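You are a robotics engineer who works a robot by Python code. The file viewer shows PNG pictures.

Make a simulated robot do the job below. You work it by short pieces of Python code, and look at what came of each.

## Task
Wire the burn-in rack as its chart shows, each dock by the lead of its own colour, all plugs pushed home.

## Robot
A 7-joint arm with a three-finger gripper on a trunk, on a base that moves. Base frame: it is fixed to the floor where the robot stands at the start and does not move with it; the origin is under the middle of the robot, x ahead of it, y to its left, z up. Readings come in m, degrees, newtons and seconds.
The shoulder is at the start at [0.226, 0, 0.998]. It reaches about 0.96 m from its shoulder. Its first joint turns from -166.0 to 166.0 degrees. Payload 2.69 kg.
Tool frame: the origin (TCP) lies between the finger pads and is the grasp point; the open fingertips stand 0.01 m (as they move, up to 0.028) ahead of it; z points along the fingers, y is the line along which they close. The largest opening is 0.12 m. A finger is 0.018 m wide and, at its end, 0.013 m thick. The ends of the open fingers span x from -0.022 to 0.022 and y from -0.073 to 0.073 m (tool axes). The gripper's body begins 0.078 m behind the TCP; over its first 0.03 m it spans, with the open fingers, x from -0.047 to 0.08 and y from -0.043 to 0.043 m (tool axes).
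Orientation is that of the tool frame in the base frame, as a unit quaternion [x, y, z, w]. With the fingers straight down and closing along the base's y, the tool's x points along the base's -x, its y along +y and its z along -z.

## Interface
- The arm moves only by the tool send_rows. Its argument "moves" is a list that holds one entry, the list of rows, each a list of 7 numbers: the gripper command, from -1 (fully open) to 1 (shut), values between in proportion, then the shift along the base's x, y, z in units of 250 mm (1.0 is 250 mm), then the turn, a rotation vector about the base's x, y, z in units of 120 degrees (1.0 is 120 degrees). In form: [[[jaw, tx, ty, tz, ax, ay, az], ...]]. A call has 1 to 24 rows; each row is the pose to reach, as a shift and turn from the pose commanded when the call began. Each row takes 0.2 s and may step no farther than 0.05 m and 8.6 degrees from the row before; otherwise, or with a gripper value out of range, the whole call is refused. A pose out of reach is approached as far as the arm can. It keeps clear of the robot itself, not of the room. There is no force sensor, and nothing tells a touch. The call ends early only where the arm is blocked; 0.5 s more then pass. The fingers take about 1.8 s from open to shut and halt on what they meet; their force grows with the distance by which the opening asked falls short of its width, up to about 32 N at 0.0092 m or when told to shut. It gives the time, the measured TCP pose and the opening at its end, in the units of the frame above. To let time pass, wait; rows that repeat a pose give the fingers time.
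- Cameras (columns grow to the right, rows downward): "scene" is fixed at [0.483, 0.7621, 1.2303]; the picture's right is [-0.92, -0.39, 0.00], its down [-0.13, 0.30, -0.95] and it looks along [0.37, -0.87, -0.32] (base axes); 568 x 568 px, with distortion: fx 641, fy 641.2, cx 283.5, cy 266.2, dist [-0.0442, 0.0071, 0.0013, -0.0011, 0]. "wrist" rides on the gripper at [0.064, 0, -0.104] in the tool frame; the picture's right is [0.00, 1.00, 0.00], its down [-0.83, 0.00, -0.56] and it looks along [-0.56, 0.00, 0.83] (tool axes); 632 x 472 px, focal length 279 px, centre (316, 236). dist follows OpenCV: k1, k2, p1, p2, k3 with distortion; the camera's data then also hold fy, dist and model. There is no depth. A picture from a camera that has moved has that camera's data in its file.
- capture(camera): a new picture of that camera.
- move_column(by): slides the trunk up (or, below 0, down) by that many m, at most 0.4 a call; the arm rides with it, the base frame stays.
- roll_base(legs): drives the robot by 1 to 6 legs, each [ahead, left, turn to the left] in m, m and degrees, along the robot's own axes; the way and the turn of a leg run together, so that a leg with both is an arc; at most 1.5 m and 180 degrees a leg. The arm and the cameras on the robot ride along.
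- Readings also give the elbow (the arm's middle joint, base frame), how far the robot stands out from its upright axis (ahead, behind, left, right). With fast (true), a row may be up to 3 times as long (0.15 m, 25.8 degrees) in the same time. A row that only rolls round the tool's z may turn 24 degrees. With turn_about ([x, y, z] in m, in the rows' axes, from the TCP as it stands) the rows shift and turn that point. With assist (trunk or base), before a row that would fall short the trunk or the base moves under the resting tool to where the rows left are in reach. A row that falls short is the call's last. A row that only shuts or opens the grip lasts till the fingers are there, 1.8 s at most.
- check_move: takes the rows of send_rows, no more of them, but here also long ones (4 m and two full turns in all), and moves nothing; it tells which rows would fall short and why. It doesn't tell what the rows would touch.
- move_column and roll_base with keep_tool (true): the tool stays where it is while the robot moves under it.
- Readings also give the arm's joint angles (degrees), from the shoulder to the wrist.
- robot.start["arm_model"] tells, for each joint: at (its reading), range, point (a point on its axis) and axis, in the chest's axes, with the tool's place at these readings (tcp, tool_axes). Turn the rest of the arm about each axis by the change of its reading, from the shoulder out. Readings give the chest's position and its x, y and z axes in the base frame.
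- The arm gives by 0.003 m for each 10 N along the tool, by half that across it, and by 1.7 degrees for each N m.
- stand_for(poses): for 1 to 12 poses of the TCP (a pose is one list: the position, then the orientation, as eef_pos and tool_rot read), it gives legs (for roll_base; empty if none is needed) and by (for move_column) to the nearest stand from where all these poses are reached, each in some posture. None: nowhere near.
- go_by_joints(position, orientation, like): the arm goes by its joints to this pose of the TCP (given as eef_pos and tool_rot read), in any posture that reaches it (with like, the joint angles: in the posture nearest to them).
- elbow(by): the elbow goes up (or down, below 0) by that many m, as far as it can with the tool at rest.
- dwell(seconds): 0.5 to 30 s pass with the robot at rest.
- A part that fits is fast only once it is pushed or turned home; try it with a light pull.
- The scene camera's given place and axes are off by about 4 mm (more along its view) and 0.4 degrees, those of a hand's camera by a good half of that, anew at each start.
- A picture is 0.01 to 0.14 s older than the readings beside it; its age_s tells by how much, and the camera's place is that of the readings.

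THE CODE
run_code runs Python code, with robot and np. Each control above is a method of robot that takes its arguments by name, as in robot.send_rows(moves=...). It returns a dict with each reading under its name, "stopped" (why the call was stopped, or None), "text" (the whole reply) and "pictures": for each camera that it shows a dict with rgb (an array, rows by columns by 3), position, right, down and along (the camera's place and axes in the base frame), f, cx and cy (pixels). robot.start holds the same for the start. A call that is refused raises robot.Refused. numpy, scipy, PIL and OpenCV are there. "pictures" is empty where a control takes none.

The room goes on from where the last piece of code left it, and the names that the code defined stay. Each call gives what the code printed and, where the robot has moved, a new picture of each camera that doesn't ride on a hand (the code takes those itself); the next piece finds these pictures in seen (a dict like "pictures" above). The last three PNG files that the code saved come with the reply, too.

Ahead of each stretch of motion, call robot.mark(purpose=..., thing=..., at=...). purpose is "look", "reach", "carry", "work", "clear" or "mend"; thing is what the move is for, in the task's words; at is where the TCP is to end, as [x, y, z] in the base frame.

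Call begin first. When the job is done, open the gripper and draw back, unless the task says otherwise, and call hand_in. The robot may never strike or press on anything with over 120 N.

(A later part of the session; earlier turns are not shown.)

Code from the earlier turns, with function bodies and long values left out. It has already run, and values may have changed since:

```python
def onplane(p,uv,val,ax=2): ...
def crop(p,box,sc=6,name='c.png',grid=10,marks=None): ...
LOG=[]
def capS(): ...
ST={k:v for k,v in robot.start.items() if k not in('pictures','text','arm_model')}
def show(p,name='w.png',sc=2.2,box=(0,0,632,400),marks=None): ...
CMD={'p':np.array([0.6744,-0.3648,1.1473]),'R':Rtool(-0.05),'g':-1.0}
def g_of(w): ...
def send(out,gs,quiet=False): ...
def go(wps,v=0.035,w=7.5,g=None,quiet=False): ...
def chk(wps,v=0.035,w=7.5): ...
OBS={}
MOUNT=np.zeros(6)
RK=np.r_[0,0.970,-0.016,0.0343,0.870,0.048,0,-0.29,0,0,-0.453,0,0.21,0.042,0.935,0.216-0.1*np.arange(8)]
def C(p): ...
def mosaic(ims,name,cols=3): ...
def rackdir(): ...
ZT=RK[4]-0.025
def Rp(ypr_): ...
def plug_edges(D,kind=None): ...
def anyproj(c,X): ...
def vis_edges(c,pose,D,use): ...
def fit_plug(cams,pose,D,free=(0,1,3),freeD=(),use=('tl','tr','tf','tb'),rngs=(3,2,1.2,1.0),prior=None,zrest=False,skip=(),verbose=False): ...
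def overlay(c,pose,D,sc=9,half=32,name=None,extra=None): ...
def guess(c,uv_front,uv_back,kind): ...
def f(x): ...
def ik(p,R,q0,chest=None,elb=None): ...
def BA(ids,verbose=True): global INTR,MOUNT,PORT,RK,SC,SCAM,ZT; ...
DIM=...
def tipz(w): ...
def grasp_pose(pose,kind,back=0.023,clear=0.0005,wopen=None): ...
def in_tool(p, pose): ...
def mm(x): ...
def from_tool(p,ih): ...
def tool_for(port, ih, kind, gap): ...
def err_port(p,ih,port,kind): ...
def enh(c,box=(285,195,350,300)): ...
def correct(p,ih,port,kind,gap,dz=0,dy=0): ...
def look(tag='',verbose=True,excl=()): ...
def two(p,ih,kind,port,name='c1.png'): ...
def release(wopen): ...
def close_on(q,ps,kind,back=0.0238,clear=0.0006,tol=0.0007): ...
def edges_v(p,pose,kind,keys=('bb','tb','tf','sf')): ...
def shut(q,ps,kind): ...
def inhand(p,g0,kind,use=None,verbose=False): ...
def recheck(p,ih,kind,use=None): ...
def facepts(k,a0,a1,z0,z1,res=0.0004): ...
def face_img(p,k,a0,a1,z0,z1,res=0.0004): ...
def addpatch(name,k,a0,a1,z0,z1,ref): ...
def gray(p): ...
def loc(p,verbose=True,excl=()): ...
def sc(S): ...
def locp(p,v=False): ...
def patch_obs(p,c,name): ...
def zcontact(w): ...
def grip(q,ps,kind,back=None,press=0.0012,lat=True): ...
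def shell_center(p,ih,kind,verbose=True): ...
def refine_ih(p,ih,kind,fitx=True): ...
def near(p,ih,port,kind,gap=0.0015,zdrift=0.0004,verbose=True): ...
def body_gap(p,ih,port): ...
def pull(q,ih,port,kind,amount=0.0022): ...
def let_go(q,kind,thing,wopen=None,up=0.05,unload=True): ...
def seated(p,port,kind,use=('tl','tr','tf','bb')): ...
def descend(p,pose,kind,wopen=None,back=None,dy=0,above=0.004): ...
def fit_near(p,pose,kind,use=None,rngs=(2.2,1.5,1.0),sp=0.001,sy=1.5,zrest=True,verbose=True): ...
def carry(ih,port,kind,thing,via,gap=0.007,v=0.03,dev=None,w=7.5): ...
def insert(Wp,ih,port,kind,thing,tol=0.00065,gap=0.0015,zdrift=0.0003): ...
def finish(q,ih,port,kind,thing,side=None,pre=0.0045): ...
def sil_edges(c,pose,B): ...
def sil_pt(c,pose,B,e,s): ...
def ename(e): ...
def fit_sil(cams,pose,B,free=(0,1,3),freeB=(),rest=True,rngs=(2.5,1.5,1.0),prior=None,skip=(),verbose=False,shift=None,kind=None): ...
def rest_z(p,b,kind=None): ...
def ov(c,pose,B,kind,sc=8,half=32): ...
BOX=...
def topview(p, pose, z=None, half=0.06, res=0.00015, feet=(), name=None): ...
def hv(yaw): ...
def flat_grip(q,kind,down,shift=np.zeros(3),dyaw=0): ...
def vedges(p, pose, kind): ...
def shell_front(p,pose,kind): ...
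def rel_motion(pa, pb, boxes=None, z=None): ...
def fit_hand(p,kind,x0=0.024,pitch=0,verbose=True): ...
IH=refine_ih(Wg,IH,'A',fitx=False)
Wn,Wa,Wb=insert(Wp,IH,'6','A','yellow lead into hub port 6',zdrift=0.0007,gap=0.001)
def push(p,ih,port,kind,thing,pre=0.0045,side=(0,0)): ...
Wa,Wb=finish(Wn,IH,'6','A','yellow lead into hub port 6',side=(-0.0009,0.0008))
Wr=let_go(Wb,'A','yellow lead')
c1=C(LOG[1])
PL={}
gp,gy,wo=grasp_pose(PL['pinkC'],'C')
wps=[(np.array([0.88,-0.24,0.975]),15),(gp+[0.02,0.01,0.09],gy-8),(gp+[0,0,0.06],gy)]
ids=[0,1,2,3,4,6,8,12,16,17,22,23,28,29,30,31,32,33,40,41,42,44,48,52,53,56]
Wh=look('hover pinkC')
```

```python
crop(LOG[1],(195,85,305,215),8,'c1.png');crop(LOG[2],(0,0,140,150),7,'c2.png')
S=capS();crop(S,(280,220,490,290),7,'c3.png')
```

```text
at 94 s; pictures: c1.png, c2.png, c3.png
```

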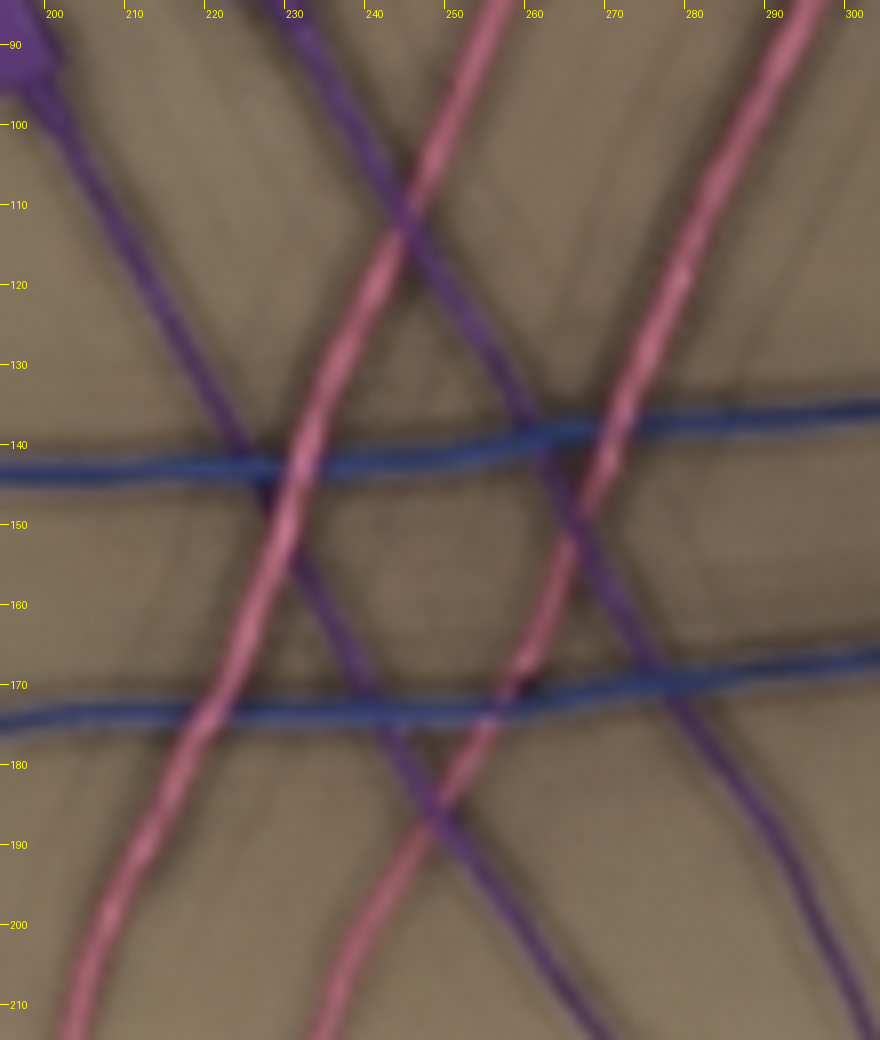

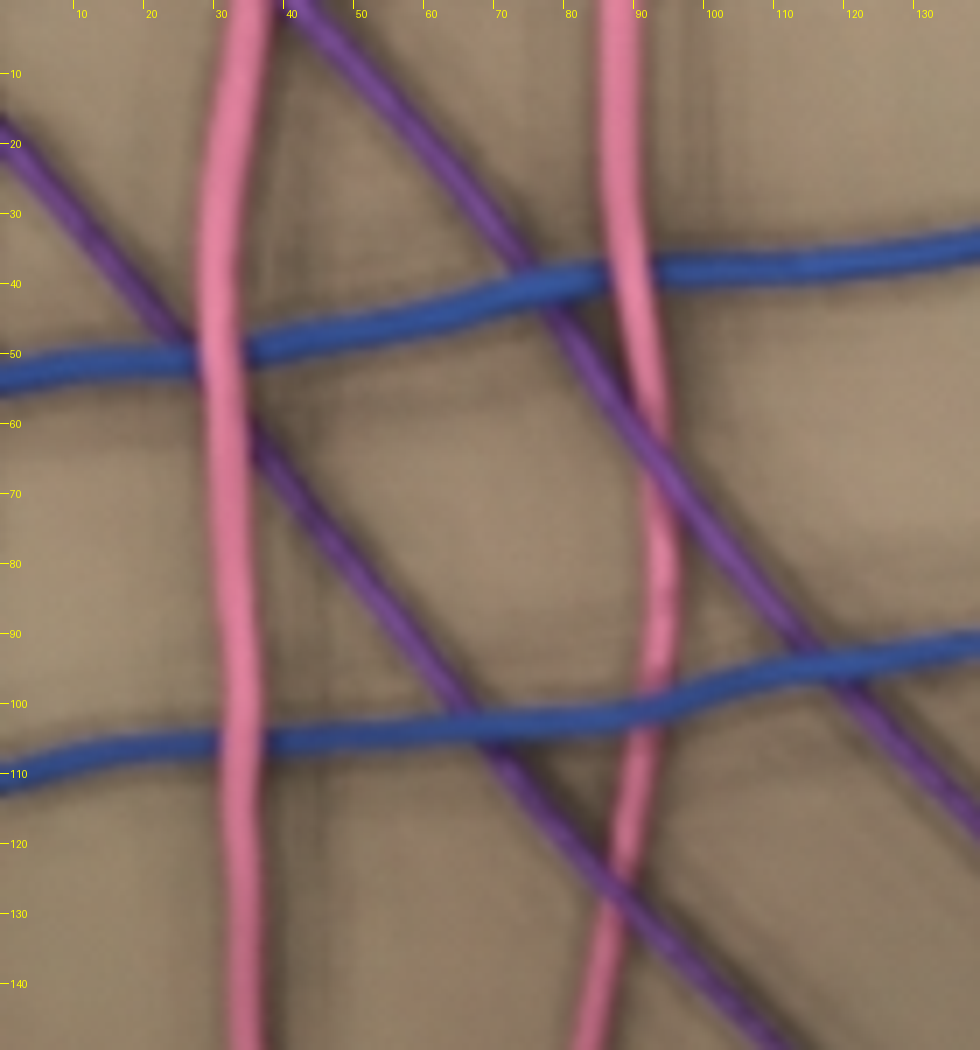

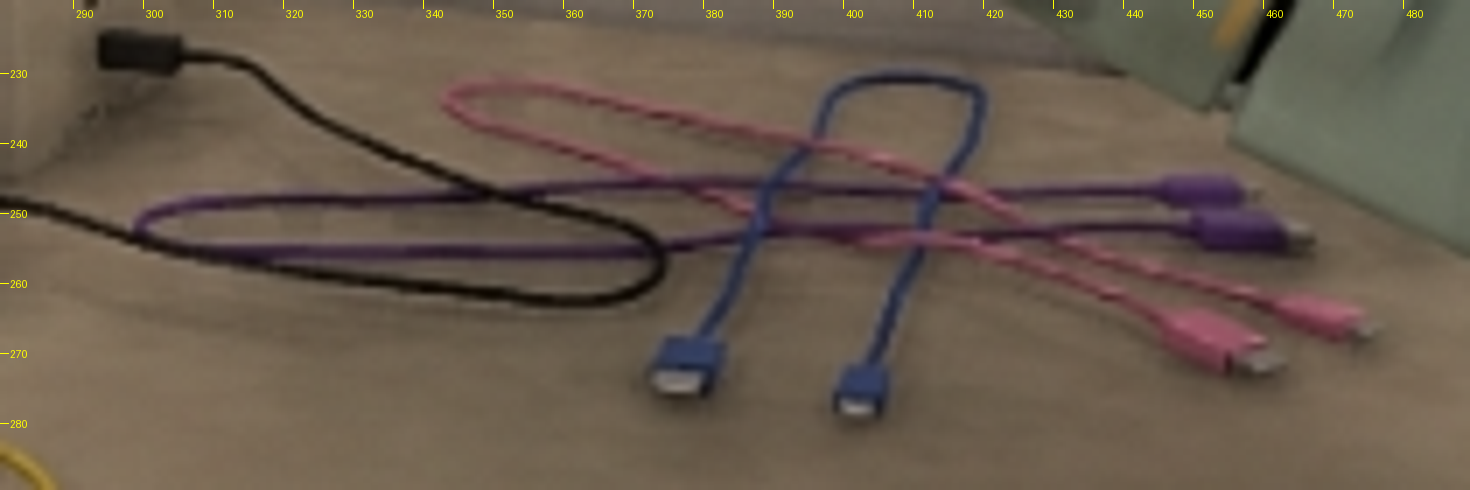

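```python
def fit_table(p,g0,kind,free=(0,1,3),sp=0.003,sy=4,rngs=(3,2,1.2,1),verbose=True,freeB=(),skip=()):
    g0=np.array(g0,float);g0[2]=rest_z(g0,BOX[kind],kind)
    return fit_sil([C(p)],g0,BOX[kind],free=free,kind=kind,verbose=verbose,rngs=rngs,freeB=freeB,prior=(g0,np.array([sp,sp,1,sy,10,10])),skip=skip)
PC,b,e=fit_table(Wh,guess(C(Wh),(318,196.5),(318.3,168),'C'),'C',freeB=(0,1));print(PC,b*1000,e)
pa,b,e=fit_table(Wh,guess(C(Wh),(256.5,196.5),(254.5,164.5),'A'),'A',freeB=(0,1));print(pa,b*1000,e)
pu,b,e=fit_table(Wh,guess(C(Wh),(404,105),(378,77),'A'),'A',freeB=(0,1));print(pu,b*1000,e)
BACK=0.0243
def descend(p,pose,kind,wopen=None,back=None,dy=0,above=0.0035,dx=0):
    back=back or BACK; wo=wopen or BOX[kind][1]+0.009; f_,s_=hv(pose[3])
    gp=np.r_[pose[:2],zcontact(wo)+above]-back*f_+dy*s_
    gy=CMD['ypr'][0]+((pose[3]-CMD['ypr'][0]+180)%360-180); t=gp-p['dev']
    wp=[(t+dx*f_+[0,0,0.022],gy),(t+dx*f_+[0,0,0.005],gy),(t+dx*f_,gy)]
    if dx: wp+=[(t+dx/2*f_,gy),(t,gy),(t,gy)]
    go(wp,g=g_of(wo),v=0.03)
    q=look('at plug')
    ps,_,e=fit_table(q,pose,kind,sp=0.0015,sy=2,rngs=(3.5,2,1.2,1))
    it=in_tool(q,ps); print('plug in tool',mm(it),'e %.2f'%e,'above contact %.1f mm'%((q['tp'][2]-zcontact(ST['gripper_width']))*1000))
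    return q,ps
def grip(q,ps,kind,back=None,press=0.0016,flat=False,above=0):
    back=back or BACK; it=in_tool(q,ps); f_,s_=hv(CMD['ypr'][0])
    ex=it[0]-back; d=np.zeros(3)
    if ex<-0.0005: d+=f_*(ex-0.0004)
    elif ex>0.0012: d+=f_*(ex-0.0006)
    ey=it[1]-0.016*np.radians(it[3])
    if abs(ey)>0.0008: d+=s_*ey
    dz=q['tp'][2]-zcontact(BOX[kind][1])+press-above; dyaw=it[3] if abs(it[3])>2 else 0
    if flat: p=flat_grip(q,kind,dz+0.0008,d,dyaw)
    else:
        yy=CMD['ypr']+[dyaw,0,0]; a=np.r_[CMD['p']+d-[0,0,min(dz,0.0006)],yy]; b=np.r_[CMD['p']+d-[0,0,dz],yy]
        rows=[a,b,b,b] if np.linalg.norm(d)>0.001 else [b,b,b]
        send(np.array(rows),np.array([CMD['g']]*(len(rows)-1)+[1.0])); p=look('closed')
    gap=p['tp'][2]-zcontact(ST['gripper_width']); print('tip gap %.2f by %s'%(gap*1000,'rack' if p['nobs']>=3 else 'reading'),'before: %.2f, commanded down %.2f'%((q['tp'][2]-zcontact(BOX[kind][1]))*1000,dz*1000))
    if p['nobs']<3 and not flat and not above: p['tp'][2]-=gap*0.75
    ph=fit_hand(p,kind,x0=back); ih=in_tool(p,ph)
    mosaic([ov(enh(C(q)),ps,BOX[kind],kind,8,42),ov(enh(C(p)),ph,BOX[kind],kind,8,42)],'g.png',2)
    print('edges',vedges(p,ph,kind))
    return p,ih
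q,ps=descend(Wh,PC,'C')
Wg,IH0=grip(q,ps,'C')
```

```text
len 0.0216
   0x:RT=0.05 0x:RT=-0.05 0x:LT=-0.02 0x:LT=0.02 0y:BD=-0.05 0y:BD=0.05 0y:FT=-0.01 0y:FT=0.01 sd [0.13 0.16 0.93 0.18 0.15] shift [[0.0, 0.0]]
[  0.5887  -0.4093   0.8519 151.263    0.       0.    ] [19.2165 12.2404  6.5     0.8   ] 0.036993493547991675
len 0.024
   0x:RT=-0.26 0x:RT=0.05 0x:LD=0.05 0x:LD=0.09 0y:BD=-0.01 0y:BD=0.11 0y:FT=-0.06 0y:FT=0.01 0z:BR=0.47 0z:FL=-0.53 sd [0.14 0.16 0.82 0.18 0.17] shift [[0.0, 0.0]]
[  0.611   -0.3699   0.8527 148.0635   0.       0.    ] [23.3068 15.9196  8.      0.8   ] 0.24429869400669724
len 0.023
   0x:RD=0.03 0x:RD=-0.03 0x:LT=0.13 0x:LT=-0.13 0y:BD=-0.21 0y:BD=0.20 0y:FT=-0.02 0y:FT=0.02 sd [0.1  0.14 0.68 0.17 0.12] shift [[0.0, 0.0]]
[   0.6188   -0.4847    0.8527 -155.8266    0.        0.    ] [21.6424 16.1533  8.      0.8   ] 0.12409414920450888
t=94.9 cmd [ 0.6108 -0.421   0.8813] [151.3   0.    0. ] dp mm [-0.2 -0.1  0.3] dr [-0.03 -0.11  0.14] w 0.0214 q [-4.0, 108.7, 76.7, 131.4, 67.4, 87.2, -100.6]
loc 58  | drop [] rms 0.00 sd [0.5 0.5 0.5] vs read [0. 0. 0. 0. 0. 0.] dev [-0.2 -0.4  0.3] [ 0.01 -0.04  0.31]
   0x:RT=-0.20 0x:RT=-0.19 0x:LT=0.18 0x:LT=0.18 0y:BD=0.66 0y:BD=0.29 0y:FT=-0.49 0y:FT=-0.43 0z:BR=-0.34 0z:BL=0.51 sd [0.22 0.19 0.86] shift [[0.0, 0.0]]
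plug in tool [ 23.99   0.13 -29.74  -0.97   0.03   0.03] e 0.38 above contact 4.1 mm
t=96.3 cmd [ 0.6108 -0.421   0.875 ] [151.3   0.    0. ] dp mm [0.6 1.1 2.7] dr [ 0.11 -0.03 -0.09] w 0.0126 q [-3.9, 108.5, 77.5, 131.5, 68.0, 86.8, -100.3]
loc 59  | drop [] rms 0.00 sd [0.5 0.5 0.5] vs read [0. 0. 0. 0. 0. 0.] dev [0.1 0.6 2.7] [0.07 0.   0.07]
tip gap 0.78 by reading before: 4.77, commanded down 6.37
   0x:RT=-0.01 0x:RT=-0.59 0x:LT=0.01 0x:LT=0.43 0y:BD=1.05 0y:BD=0.45 0y:FT=-0.82 0y:FT=-0.63 sd [0.37 0.29 1.18] shift [[0.0, 0.0]]
in hand [ 24.18  -0.38 -25.23  -0.7   -0.04   0.05] e 0.60
edges {'bb': array([204.82,  20.69]), 'tb': array([212.49,  22.65]), 'tf': array([244.81,  54.21])}
at 96 s; pictures: scene, g.png
```

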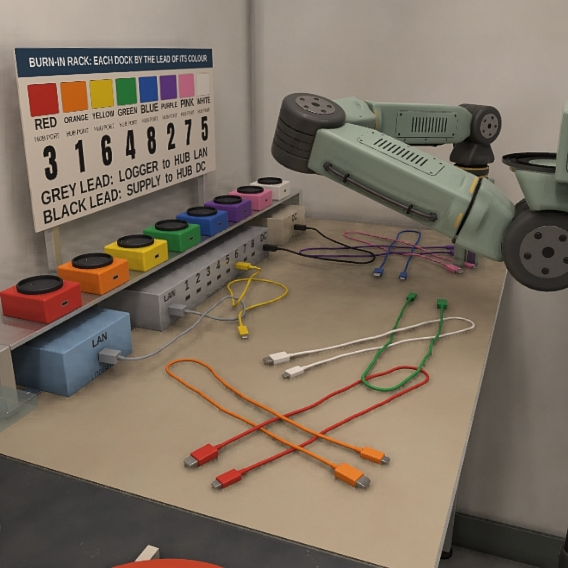

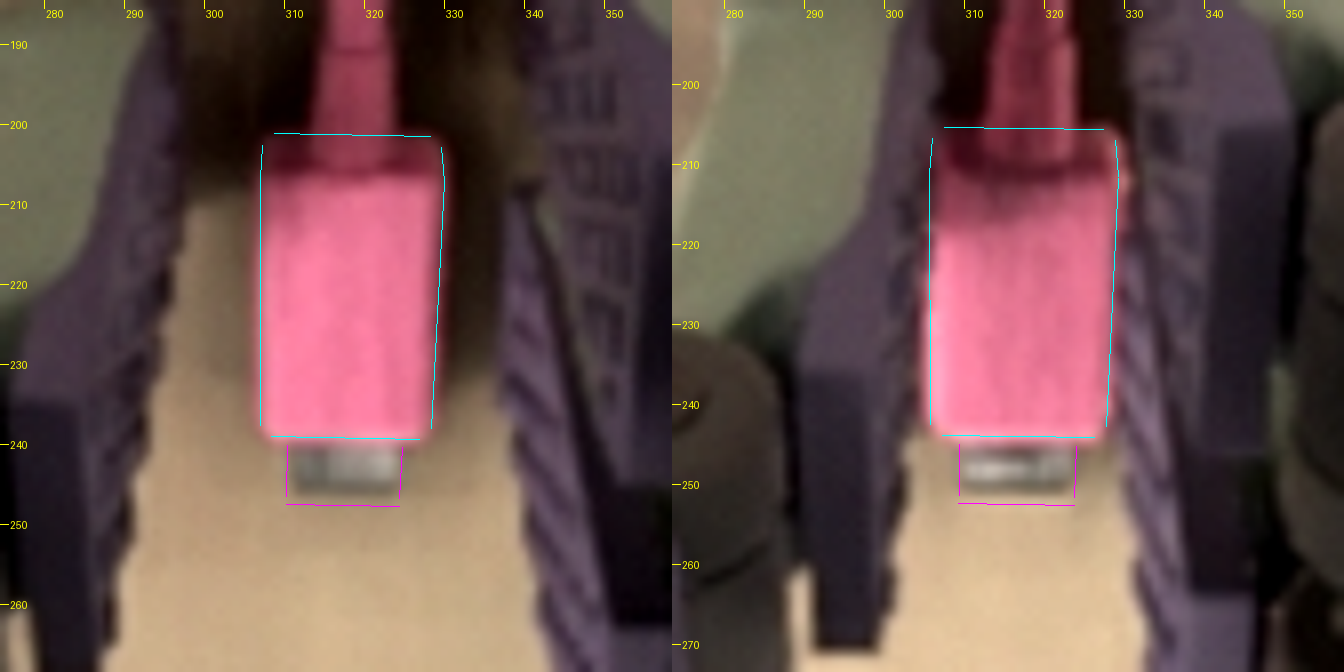

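```python
BOX['C']=[0.022,0.0125,0.0065,0.0008];BOX['A']=[0.024,0.016,0.008,0.0008];DIM['C']=[0.0214,0.0124,0.0061,0.0068,0.0083,0.0026]
def hand_ih(p,kind,gap=None,x0=0.0243):
    if gap is not None: p['tp']=p['tp'].copy();p['tp'][2]=zcontact(ST['gripper_width'])+gap
    ph=fit_hand(p,kind,x0=x0);ih=in_tool(p,ph);ih[4:]=0;ih[0]-=0.00035
    xs,ys=shell_center(p,np.r_[ih[0],-0.0002,ih[2],-0.6,0,0],kind)
    yb=ih[1]+(xs-ih[0])*np.radians(ih[3]); yt=0.5*(ys+yb) if abs(ys-yb)<0.0006 else yb
    yaw=yt/(xs-0.007); ih[3]=np.degrees(yaw); ih[1]=yaw*(ih[0]-0.007); print('ih',mm(ih)); return ih
IH=hand_ih(Wg,'C',0.0001)
robot.mark(purpose='carry',thing='pink lead',at=list(map(float,tool_for('pink',IH,'C',0.007)[0])))
p0=CMD['p'].copy();y=CMD['ypr'].copy()
wps=[(p0+[0,-0.003,0.018],y),(np.array([0.603,-0.49,0.912]),172),(np.array([0.62,-0.555,0.925]),192)]
chk(wps)
go(wps,v=0.022,w=7)
Wm=look('swept');show(Wm)
S=capS();crop(S,(280,200,510,290),6,'c3.png')
```

```text
0x:RT=0.27 0x:RT=-0.25 0x:LT=-0.29 0x:LT=0.22 0y:BD=0.46 0y:BD=-0.01 0y:FT=-0.26 0y:FT=-0.03 sd [0.16 0.17 0.99] shift [[0.0, 0.0]]
in hand [ 24.51  -0.47 -25.14  -1.13  -0.04   0.05] e 0.26
shell centre y -0.34 mm at x 28.1, width 7.60, strength 17
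ih [ 24.16  -0.36 -25.14  -1.2    0.     0.  ]
every row is in reach
t=98.7 cmd [ 0.62  -0.555  0.925] [192.   0.   0.] dp mm [-2.1 -0.7  1.2] dr [-0.01  0.11 -0.29] w 0.0126 q [16.0, 110.4, 81.2, 104.4, 68.0, 93.1, -134.5]
loc 60  | drop [] rms 0.00 sd [0.5 0.5 0.5] vs read [0. 0. 0. 0. 0. 0.] dev [-1.5 -0.4  0.3] [ 0.02  0.13 -0.13]
at 99 s; pictures: scene, w.png, c3.png
```

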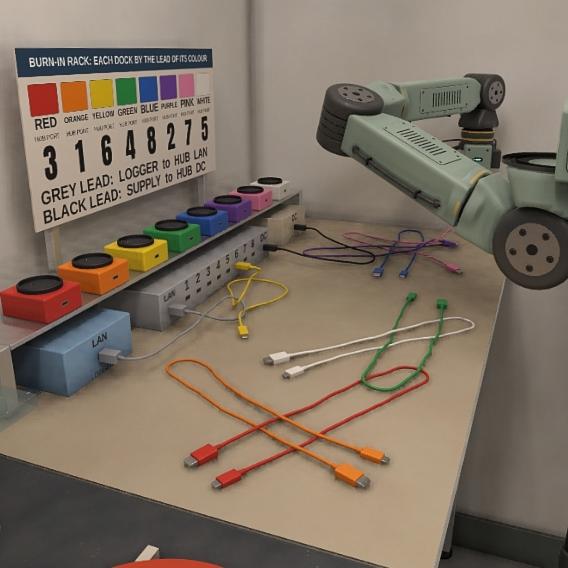

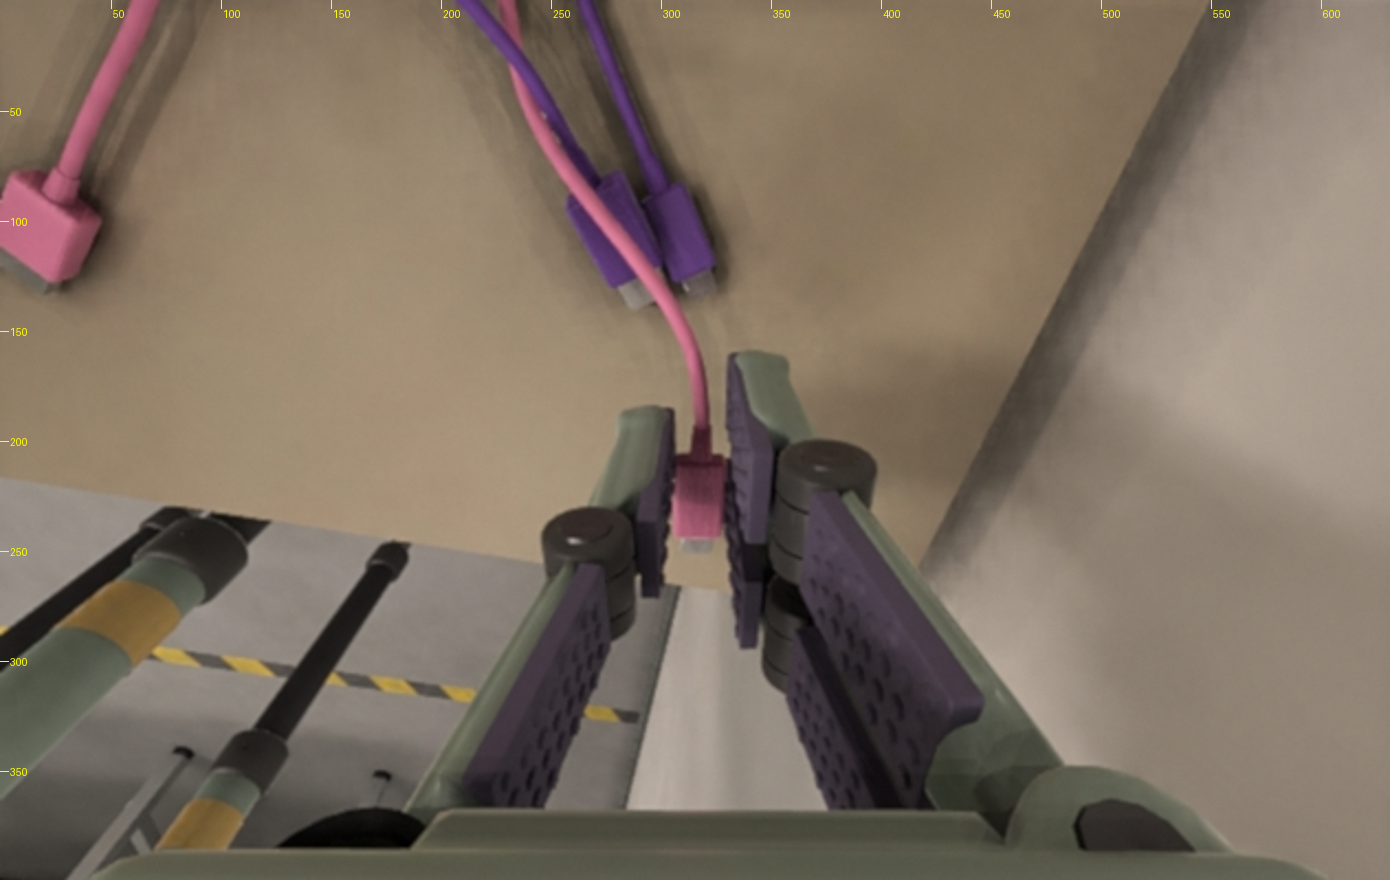

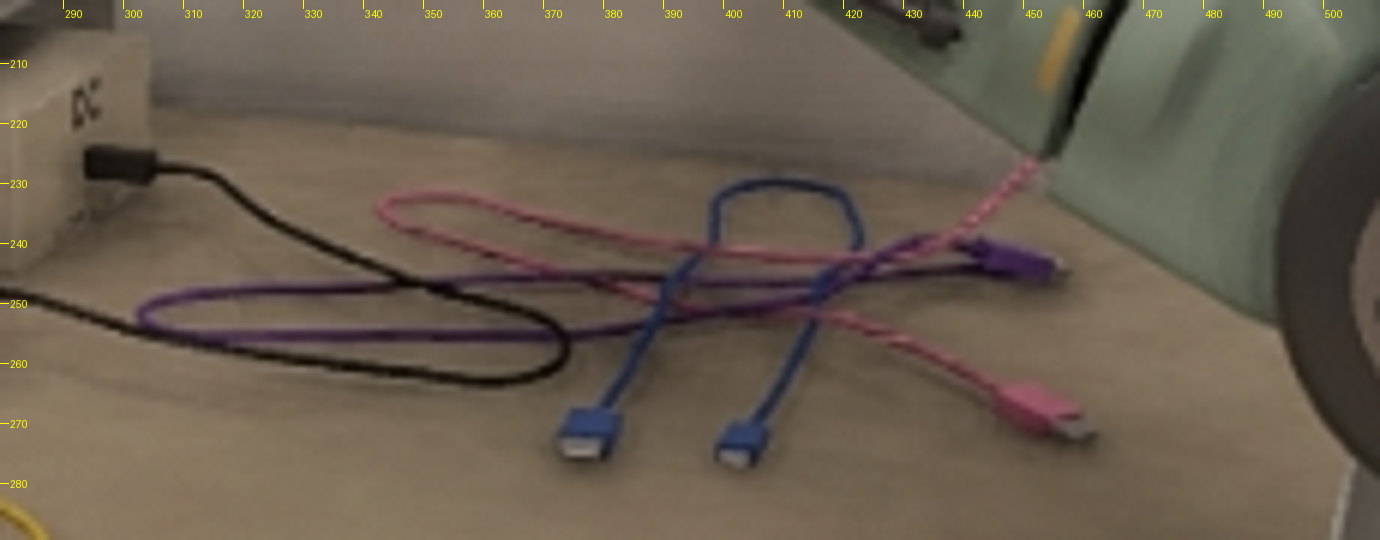

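```python
print('wall',onplane(C(Wm),(545,2),ZT),onplane(C(Wm),(420,252),ZT))
wps=[(np.array([0.66,-0.565,0.96]),192),(np.array([0.76,-0.565,0.96]),180),(np.array([0.85,-0.555,0.95]),165)]
chk(wps)
go(wps,v=0.025,w=7)
Wm=look('fwd pink');show(Wm)
S=capS();crop(S,(280,190,510,290),6,'c3.png')
```

```text
wall [ 0.7258 -0.648   0.8489] [ 0.5668 -0.6515  0.8489]
every row is in reach
t=101.3 cmd [ 0.85  -0.555  0.95 ] [165.   0.   0.] dp mm [ 1.1 -0.7  3.2] dr [0.03 0.23 0.07] w 0.0126 q [10.3, 106.1, 81.5, 74.9, 76.1, 102.1, -73.2]
loc 61  | drop [] rms 0.00 sd [0.5 0.5 0.5] vs read [0. 0. 0. 0. 0. 0.] dev [ 0.6 -0.7  2.6] [-0.01  0.28  0.17]
at 101 s; pictures: scene, w.png, c3.png
```

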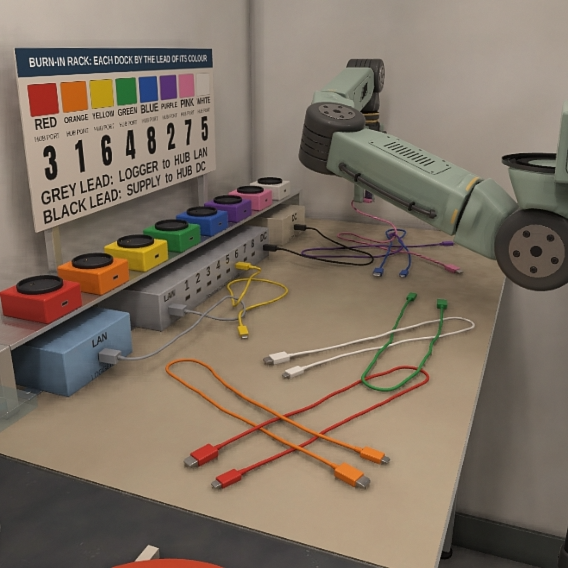

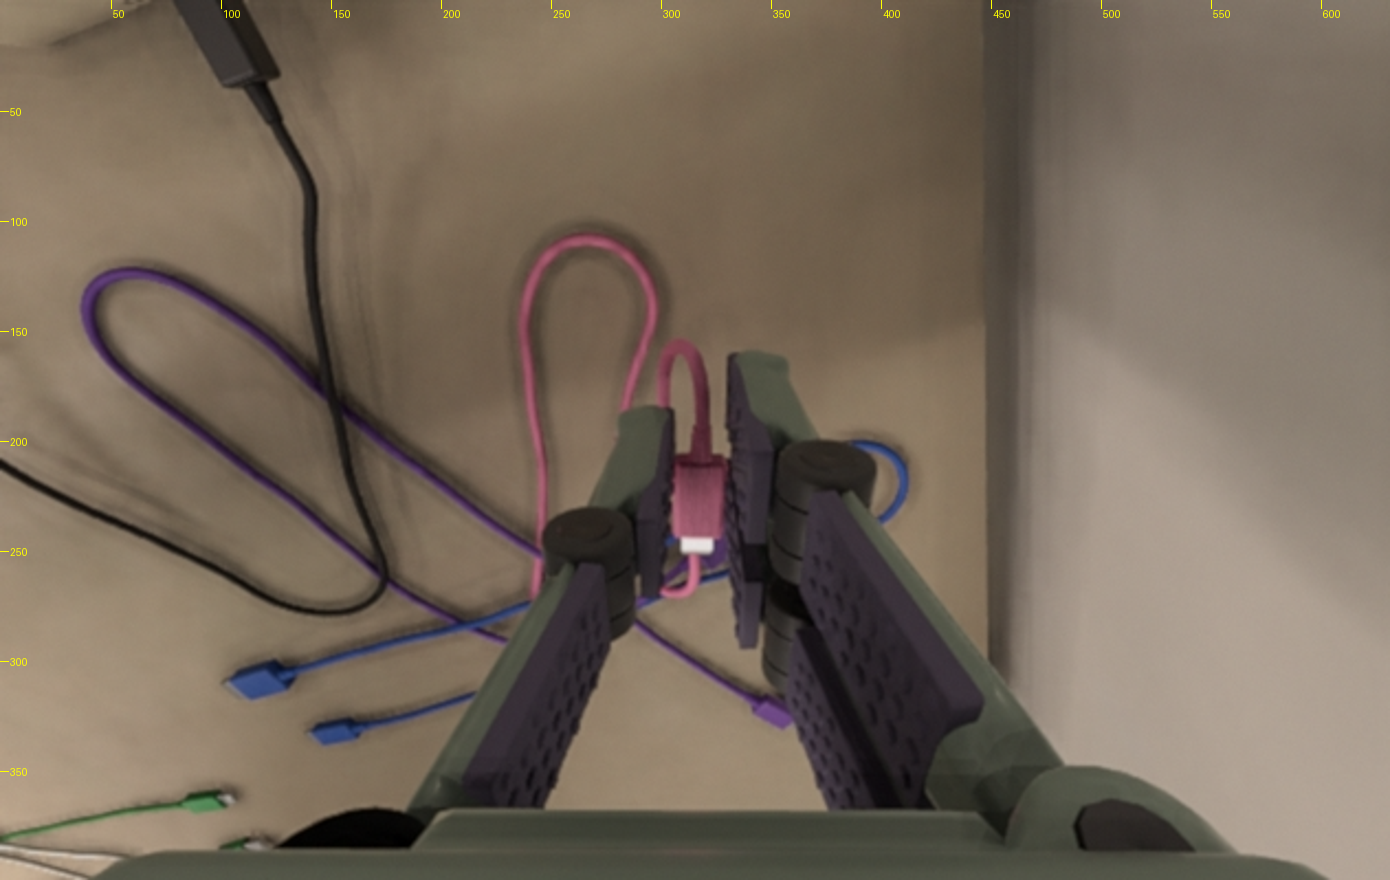

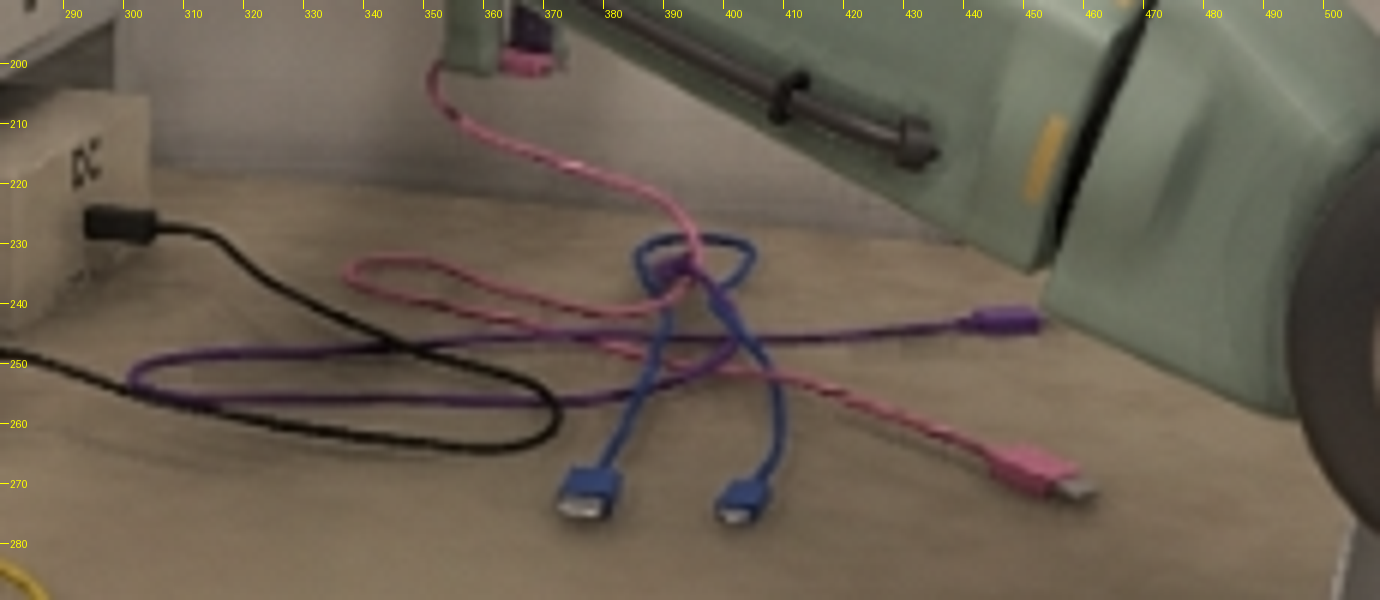

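```python
go([(np.array([0.905,-0.555,1.0]),158)],v=0.02,w=7)
Wm=look('fwd pink2');show(Wm)
S=capS();crop(S,(280,170,510,290),6,'c3.png')
```

```text
t=102.6 cmd [ 0.905 -0.555  1.   ] [158.   0.   0.] dp mm [-1.5  1.1  0.5] dr [ 0.16  0.2  -0.15] w 0.0126 q [15.0, 109.6, 81.6, 57.8, 77.2, 107.3, -54.3]
loc 62  | drop [] rms 0.00 sd [0.5 0.5 0.5] vs read [0. 0. 0. 0. 0. 0.] dev [-1.7  1.5  1.1] [0.21 0.23 0.07]
at 103 s; pictures: scene, w.png, c3.png
```

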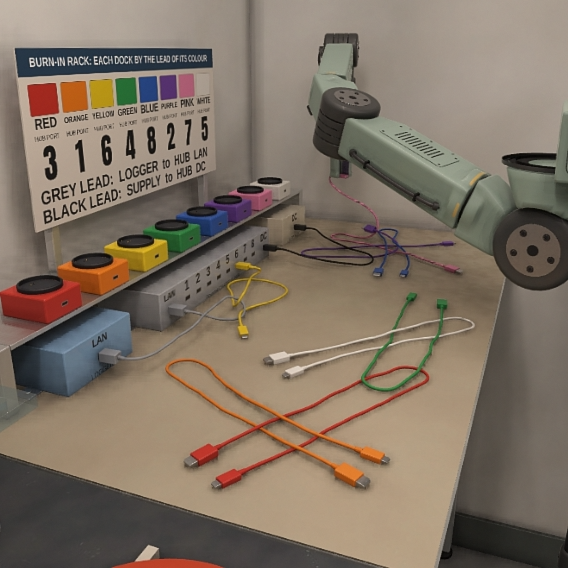

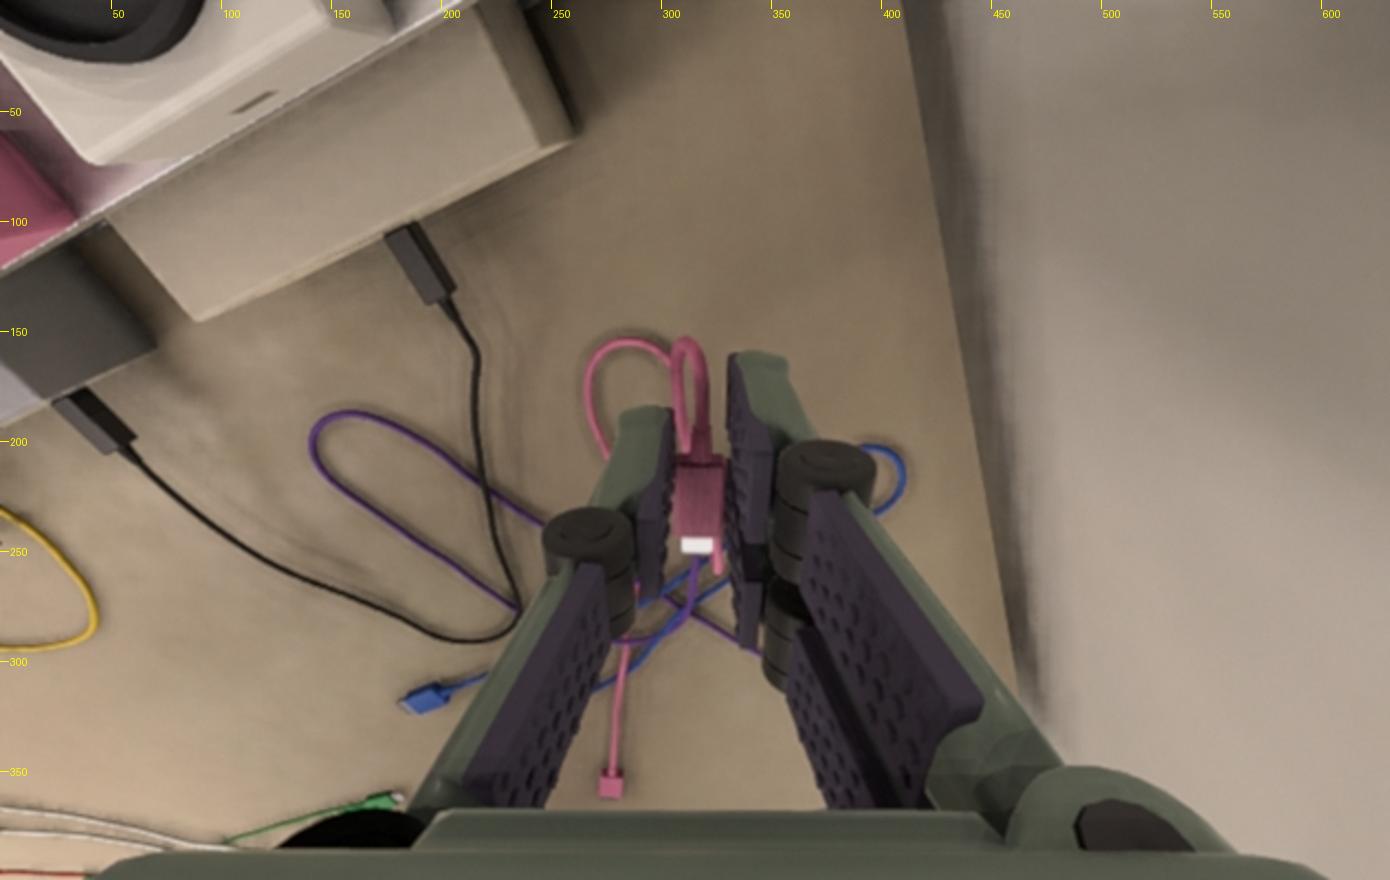

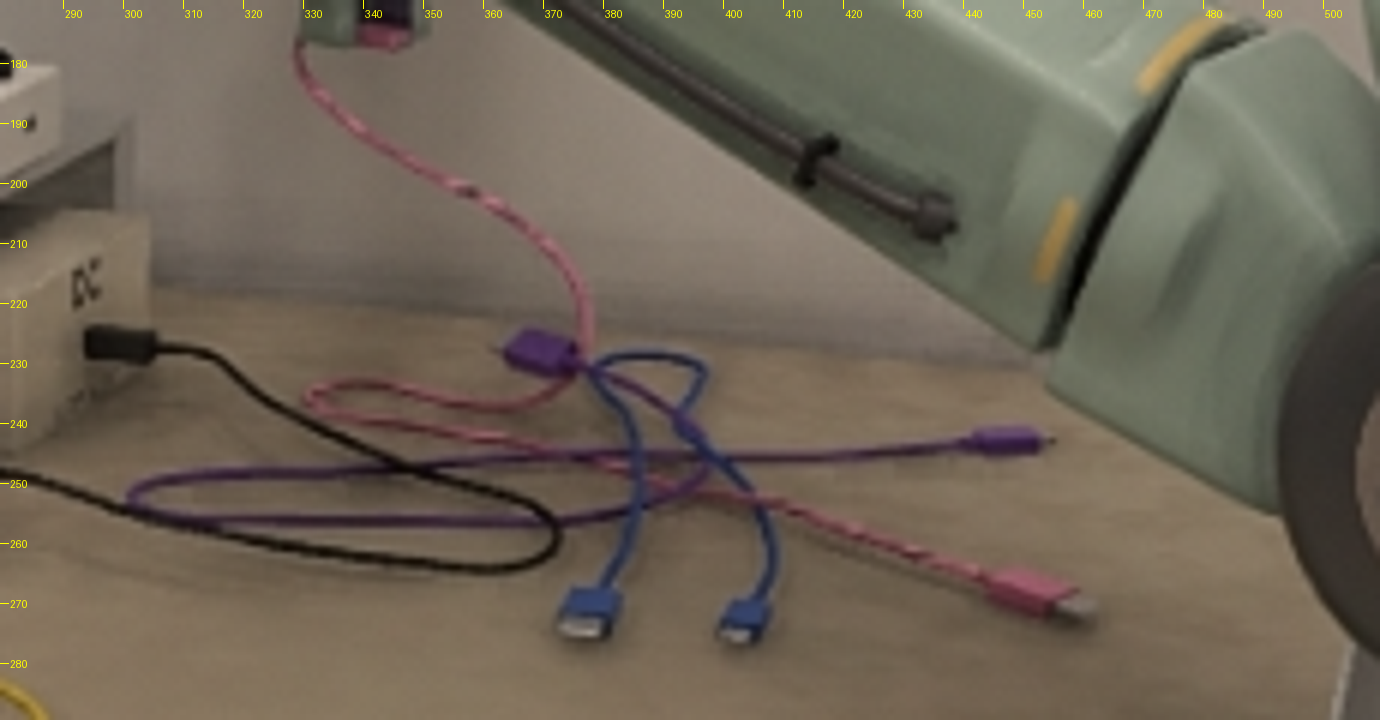

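```python
via=[(np.array([0.90,-0.515,1.05]),140),(np.array([0.90,-0.44,1.05]),70),(np.array([0.925,-0.392,0.99]),6)]
chk(via+[(tool_for('pink',IH,'C',-0.01)[0],1)])
Wp=carry(IH,'pink','C','pink lead',via,w=8.3)
two(Wp,IH,'C','pink');show(Wp)
S=capS();crop(S,(260,170,490,290),6,'c3.png')
```

```text
every row is in reach
t=108.3 cmd [ 0.9646 -0.3891  0.9701] [1.8 0.  0. ] dp mm [-1.4 -0.5  0.2] dr [0.11 0.   0.06] w 0.0126 q [-11.7, 106.9, 78.5, 78.5, 75.2, 104.2, 107.7]
loc 63 7 8 purple pink white d7 d8 DCD supD supC supM DCM | drop [] rms 0.10 sd [0.05 0.05 0.04] vs read [-0.67  0.55  0.38 -0.05  0.01 -0.01] dev [-1.  -0.1 -0.2] [ 0.08 -0.03  0.17]
err [-7.53  0.   -0.96  0.17  0.03  0.08]
at 108 s; pictures: scene, c1.png, w.png, c3.png
```

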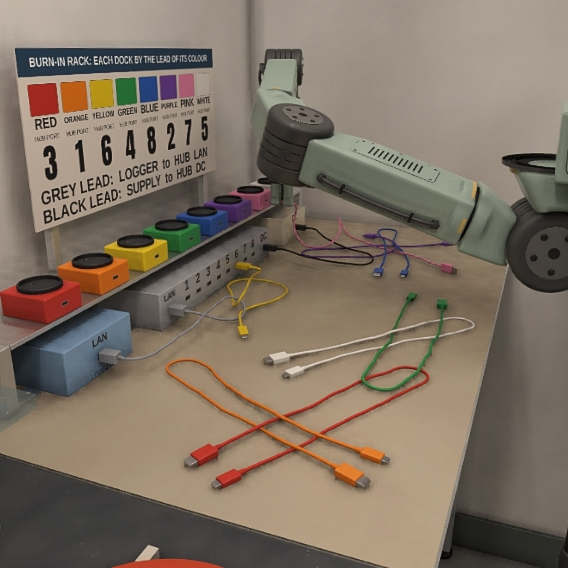

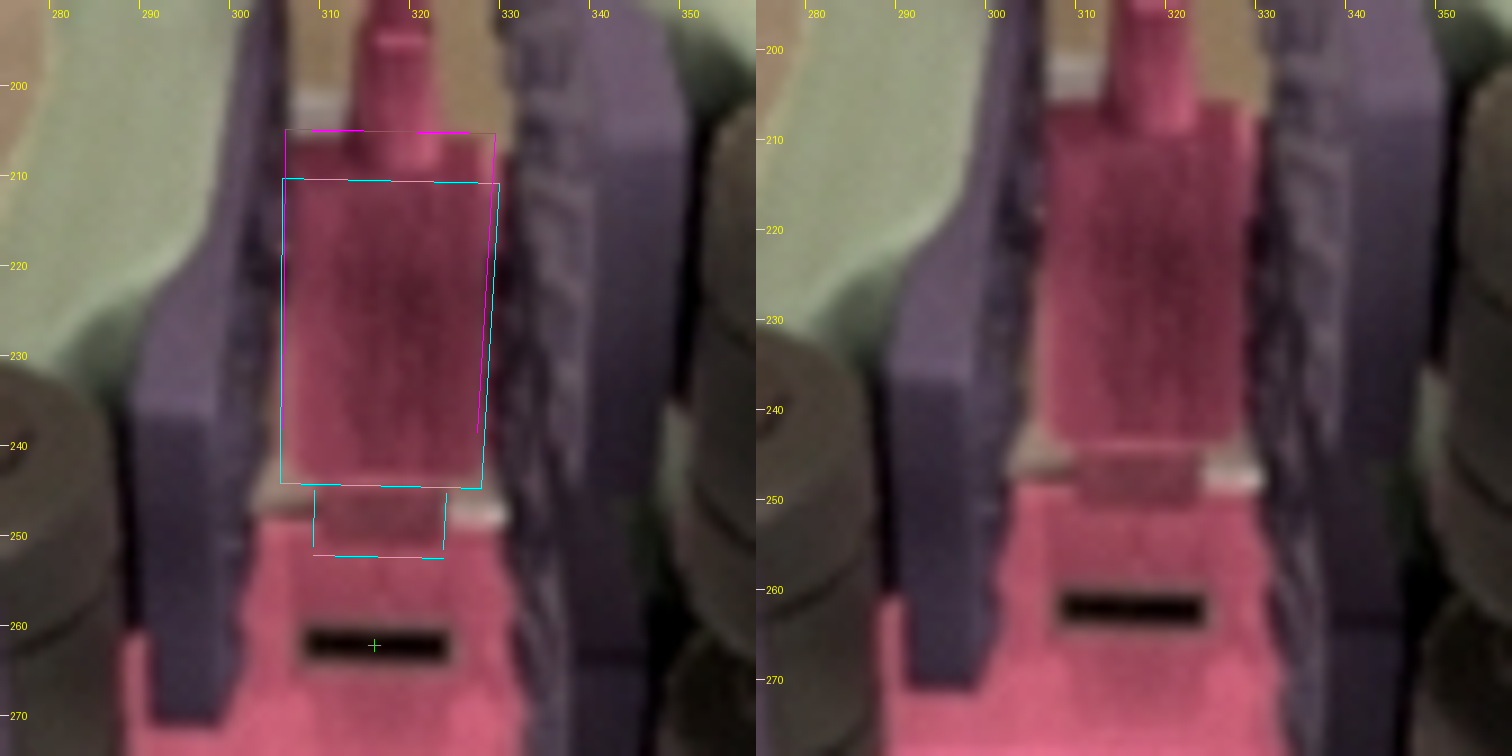

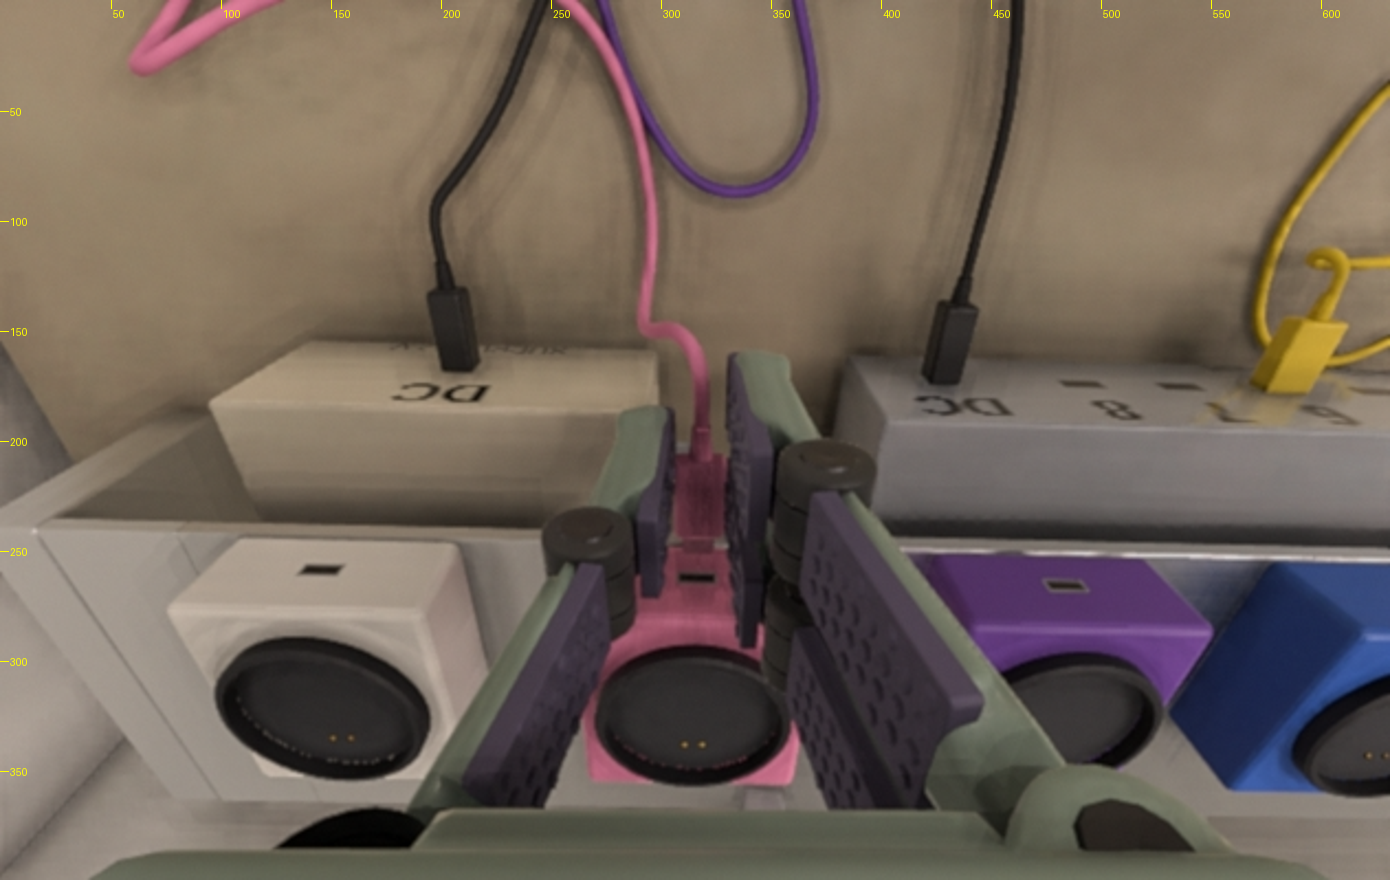

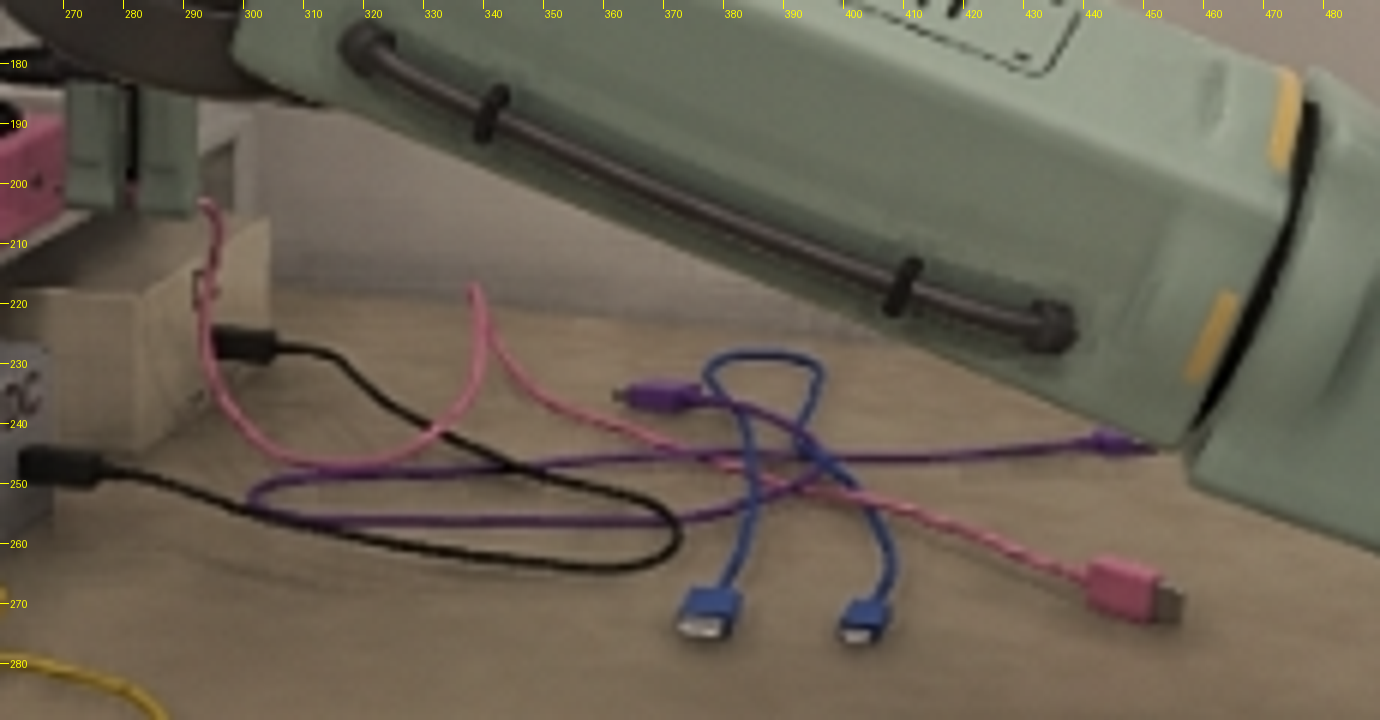

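```python
IH[1]=-0.00015;IH[3]=-0.5
Wn=near(Wp,IH,'pink','C',gap=0.0012,zdrift=0.0003)
two(Wn,IH,'C','pink')
```

```text
t=109.2 cmd [ 0.9709 -0.3889  0.9707] [0.9 0.  0. ] dp mm [-0.6 -1.6  1. ] dr [ 0.23  0.12 -0.11] w 0.0126 q [-11.1, 107.0, 78.7, 76.8, 75.6, 104.5, 109.9]
loc 64 7 8 purple white d7 d8 DCD supD supC supM DCM | drop [] rms 0.10 sd [0.06 0.07 0.04] vs read [-0.16  0.2   0.46  0.05 -0.    0.01] dev [-0.8 -0.7  0.5] [0.21 0.03 0.04]
err [-1.01 -0.58  0.33 -0.13 -0.03  0.21]
at 109 s; pictures: scene, c1.png
```

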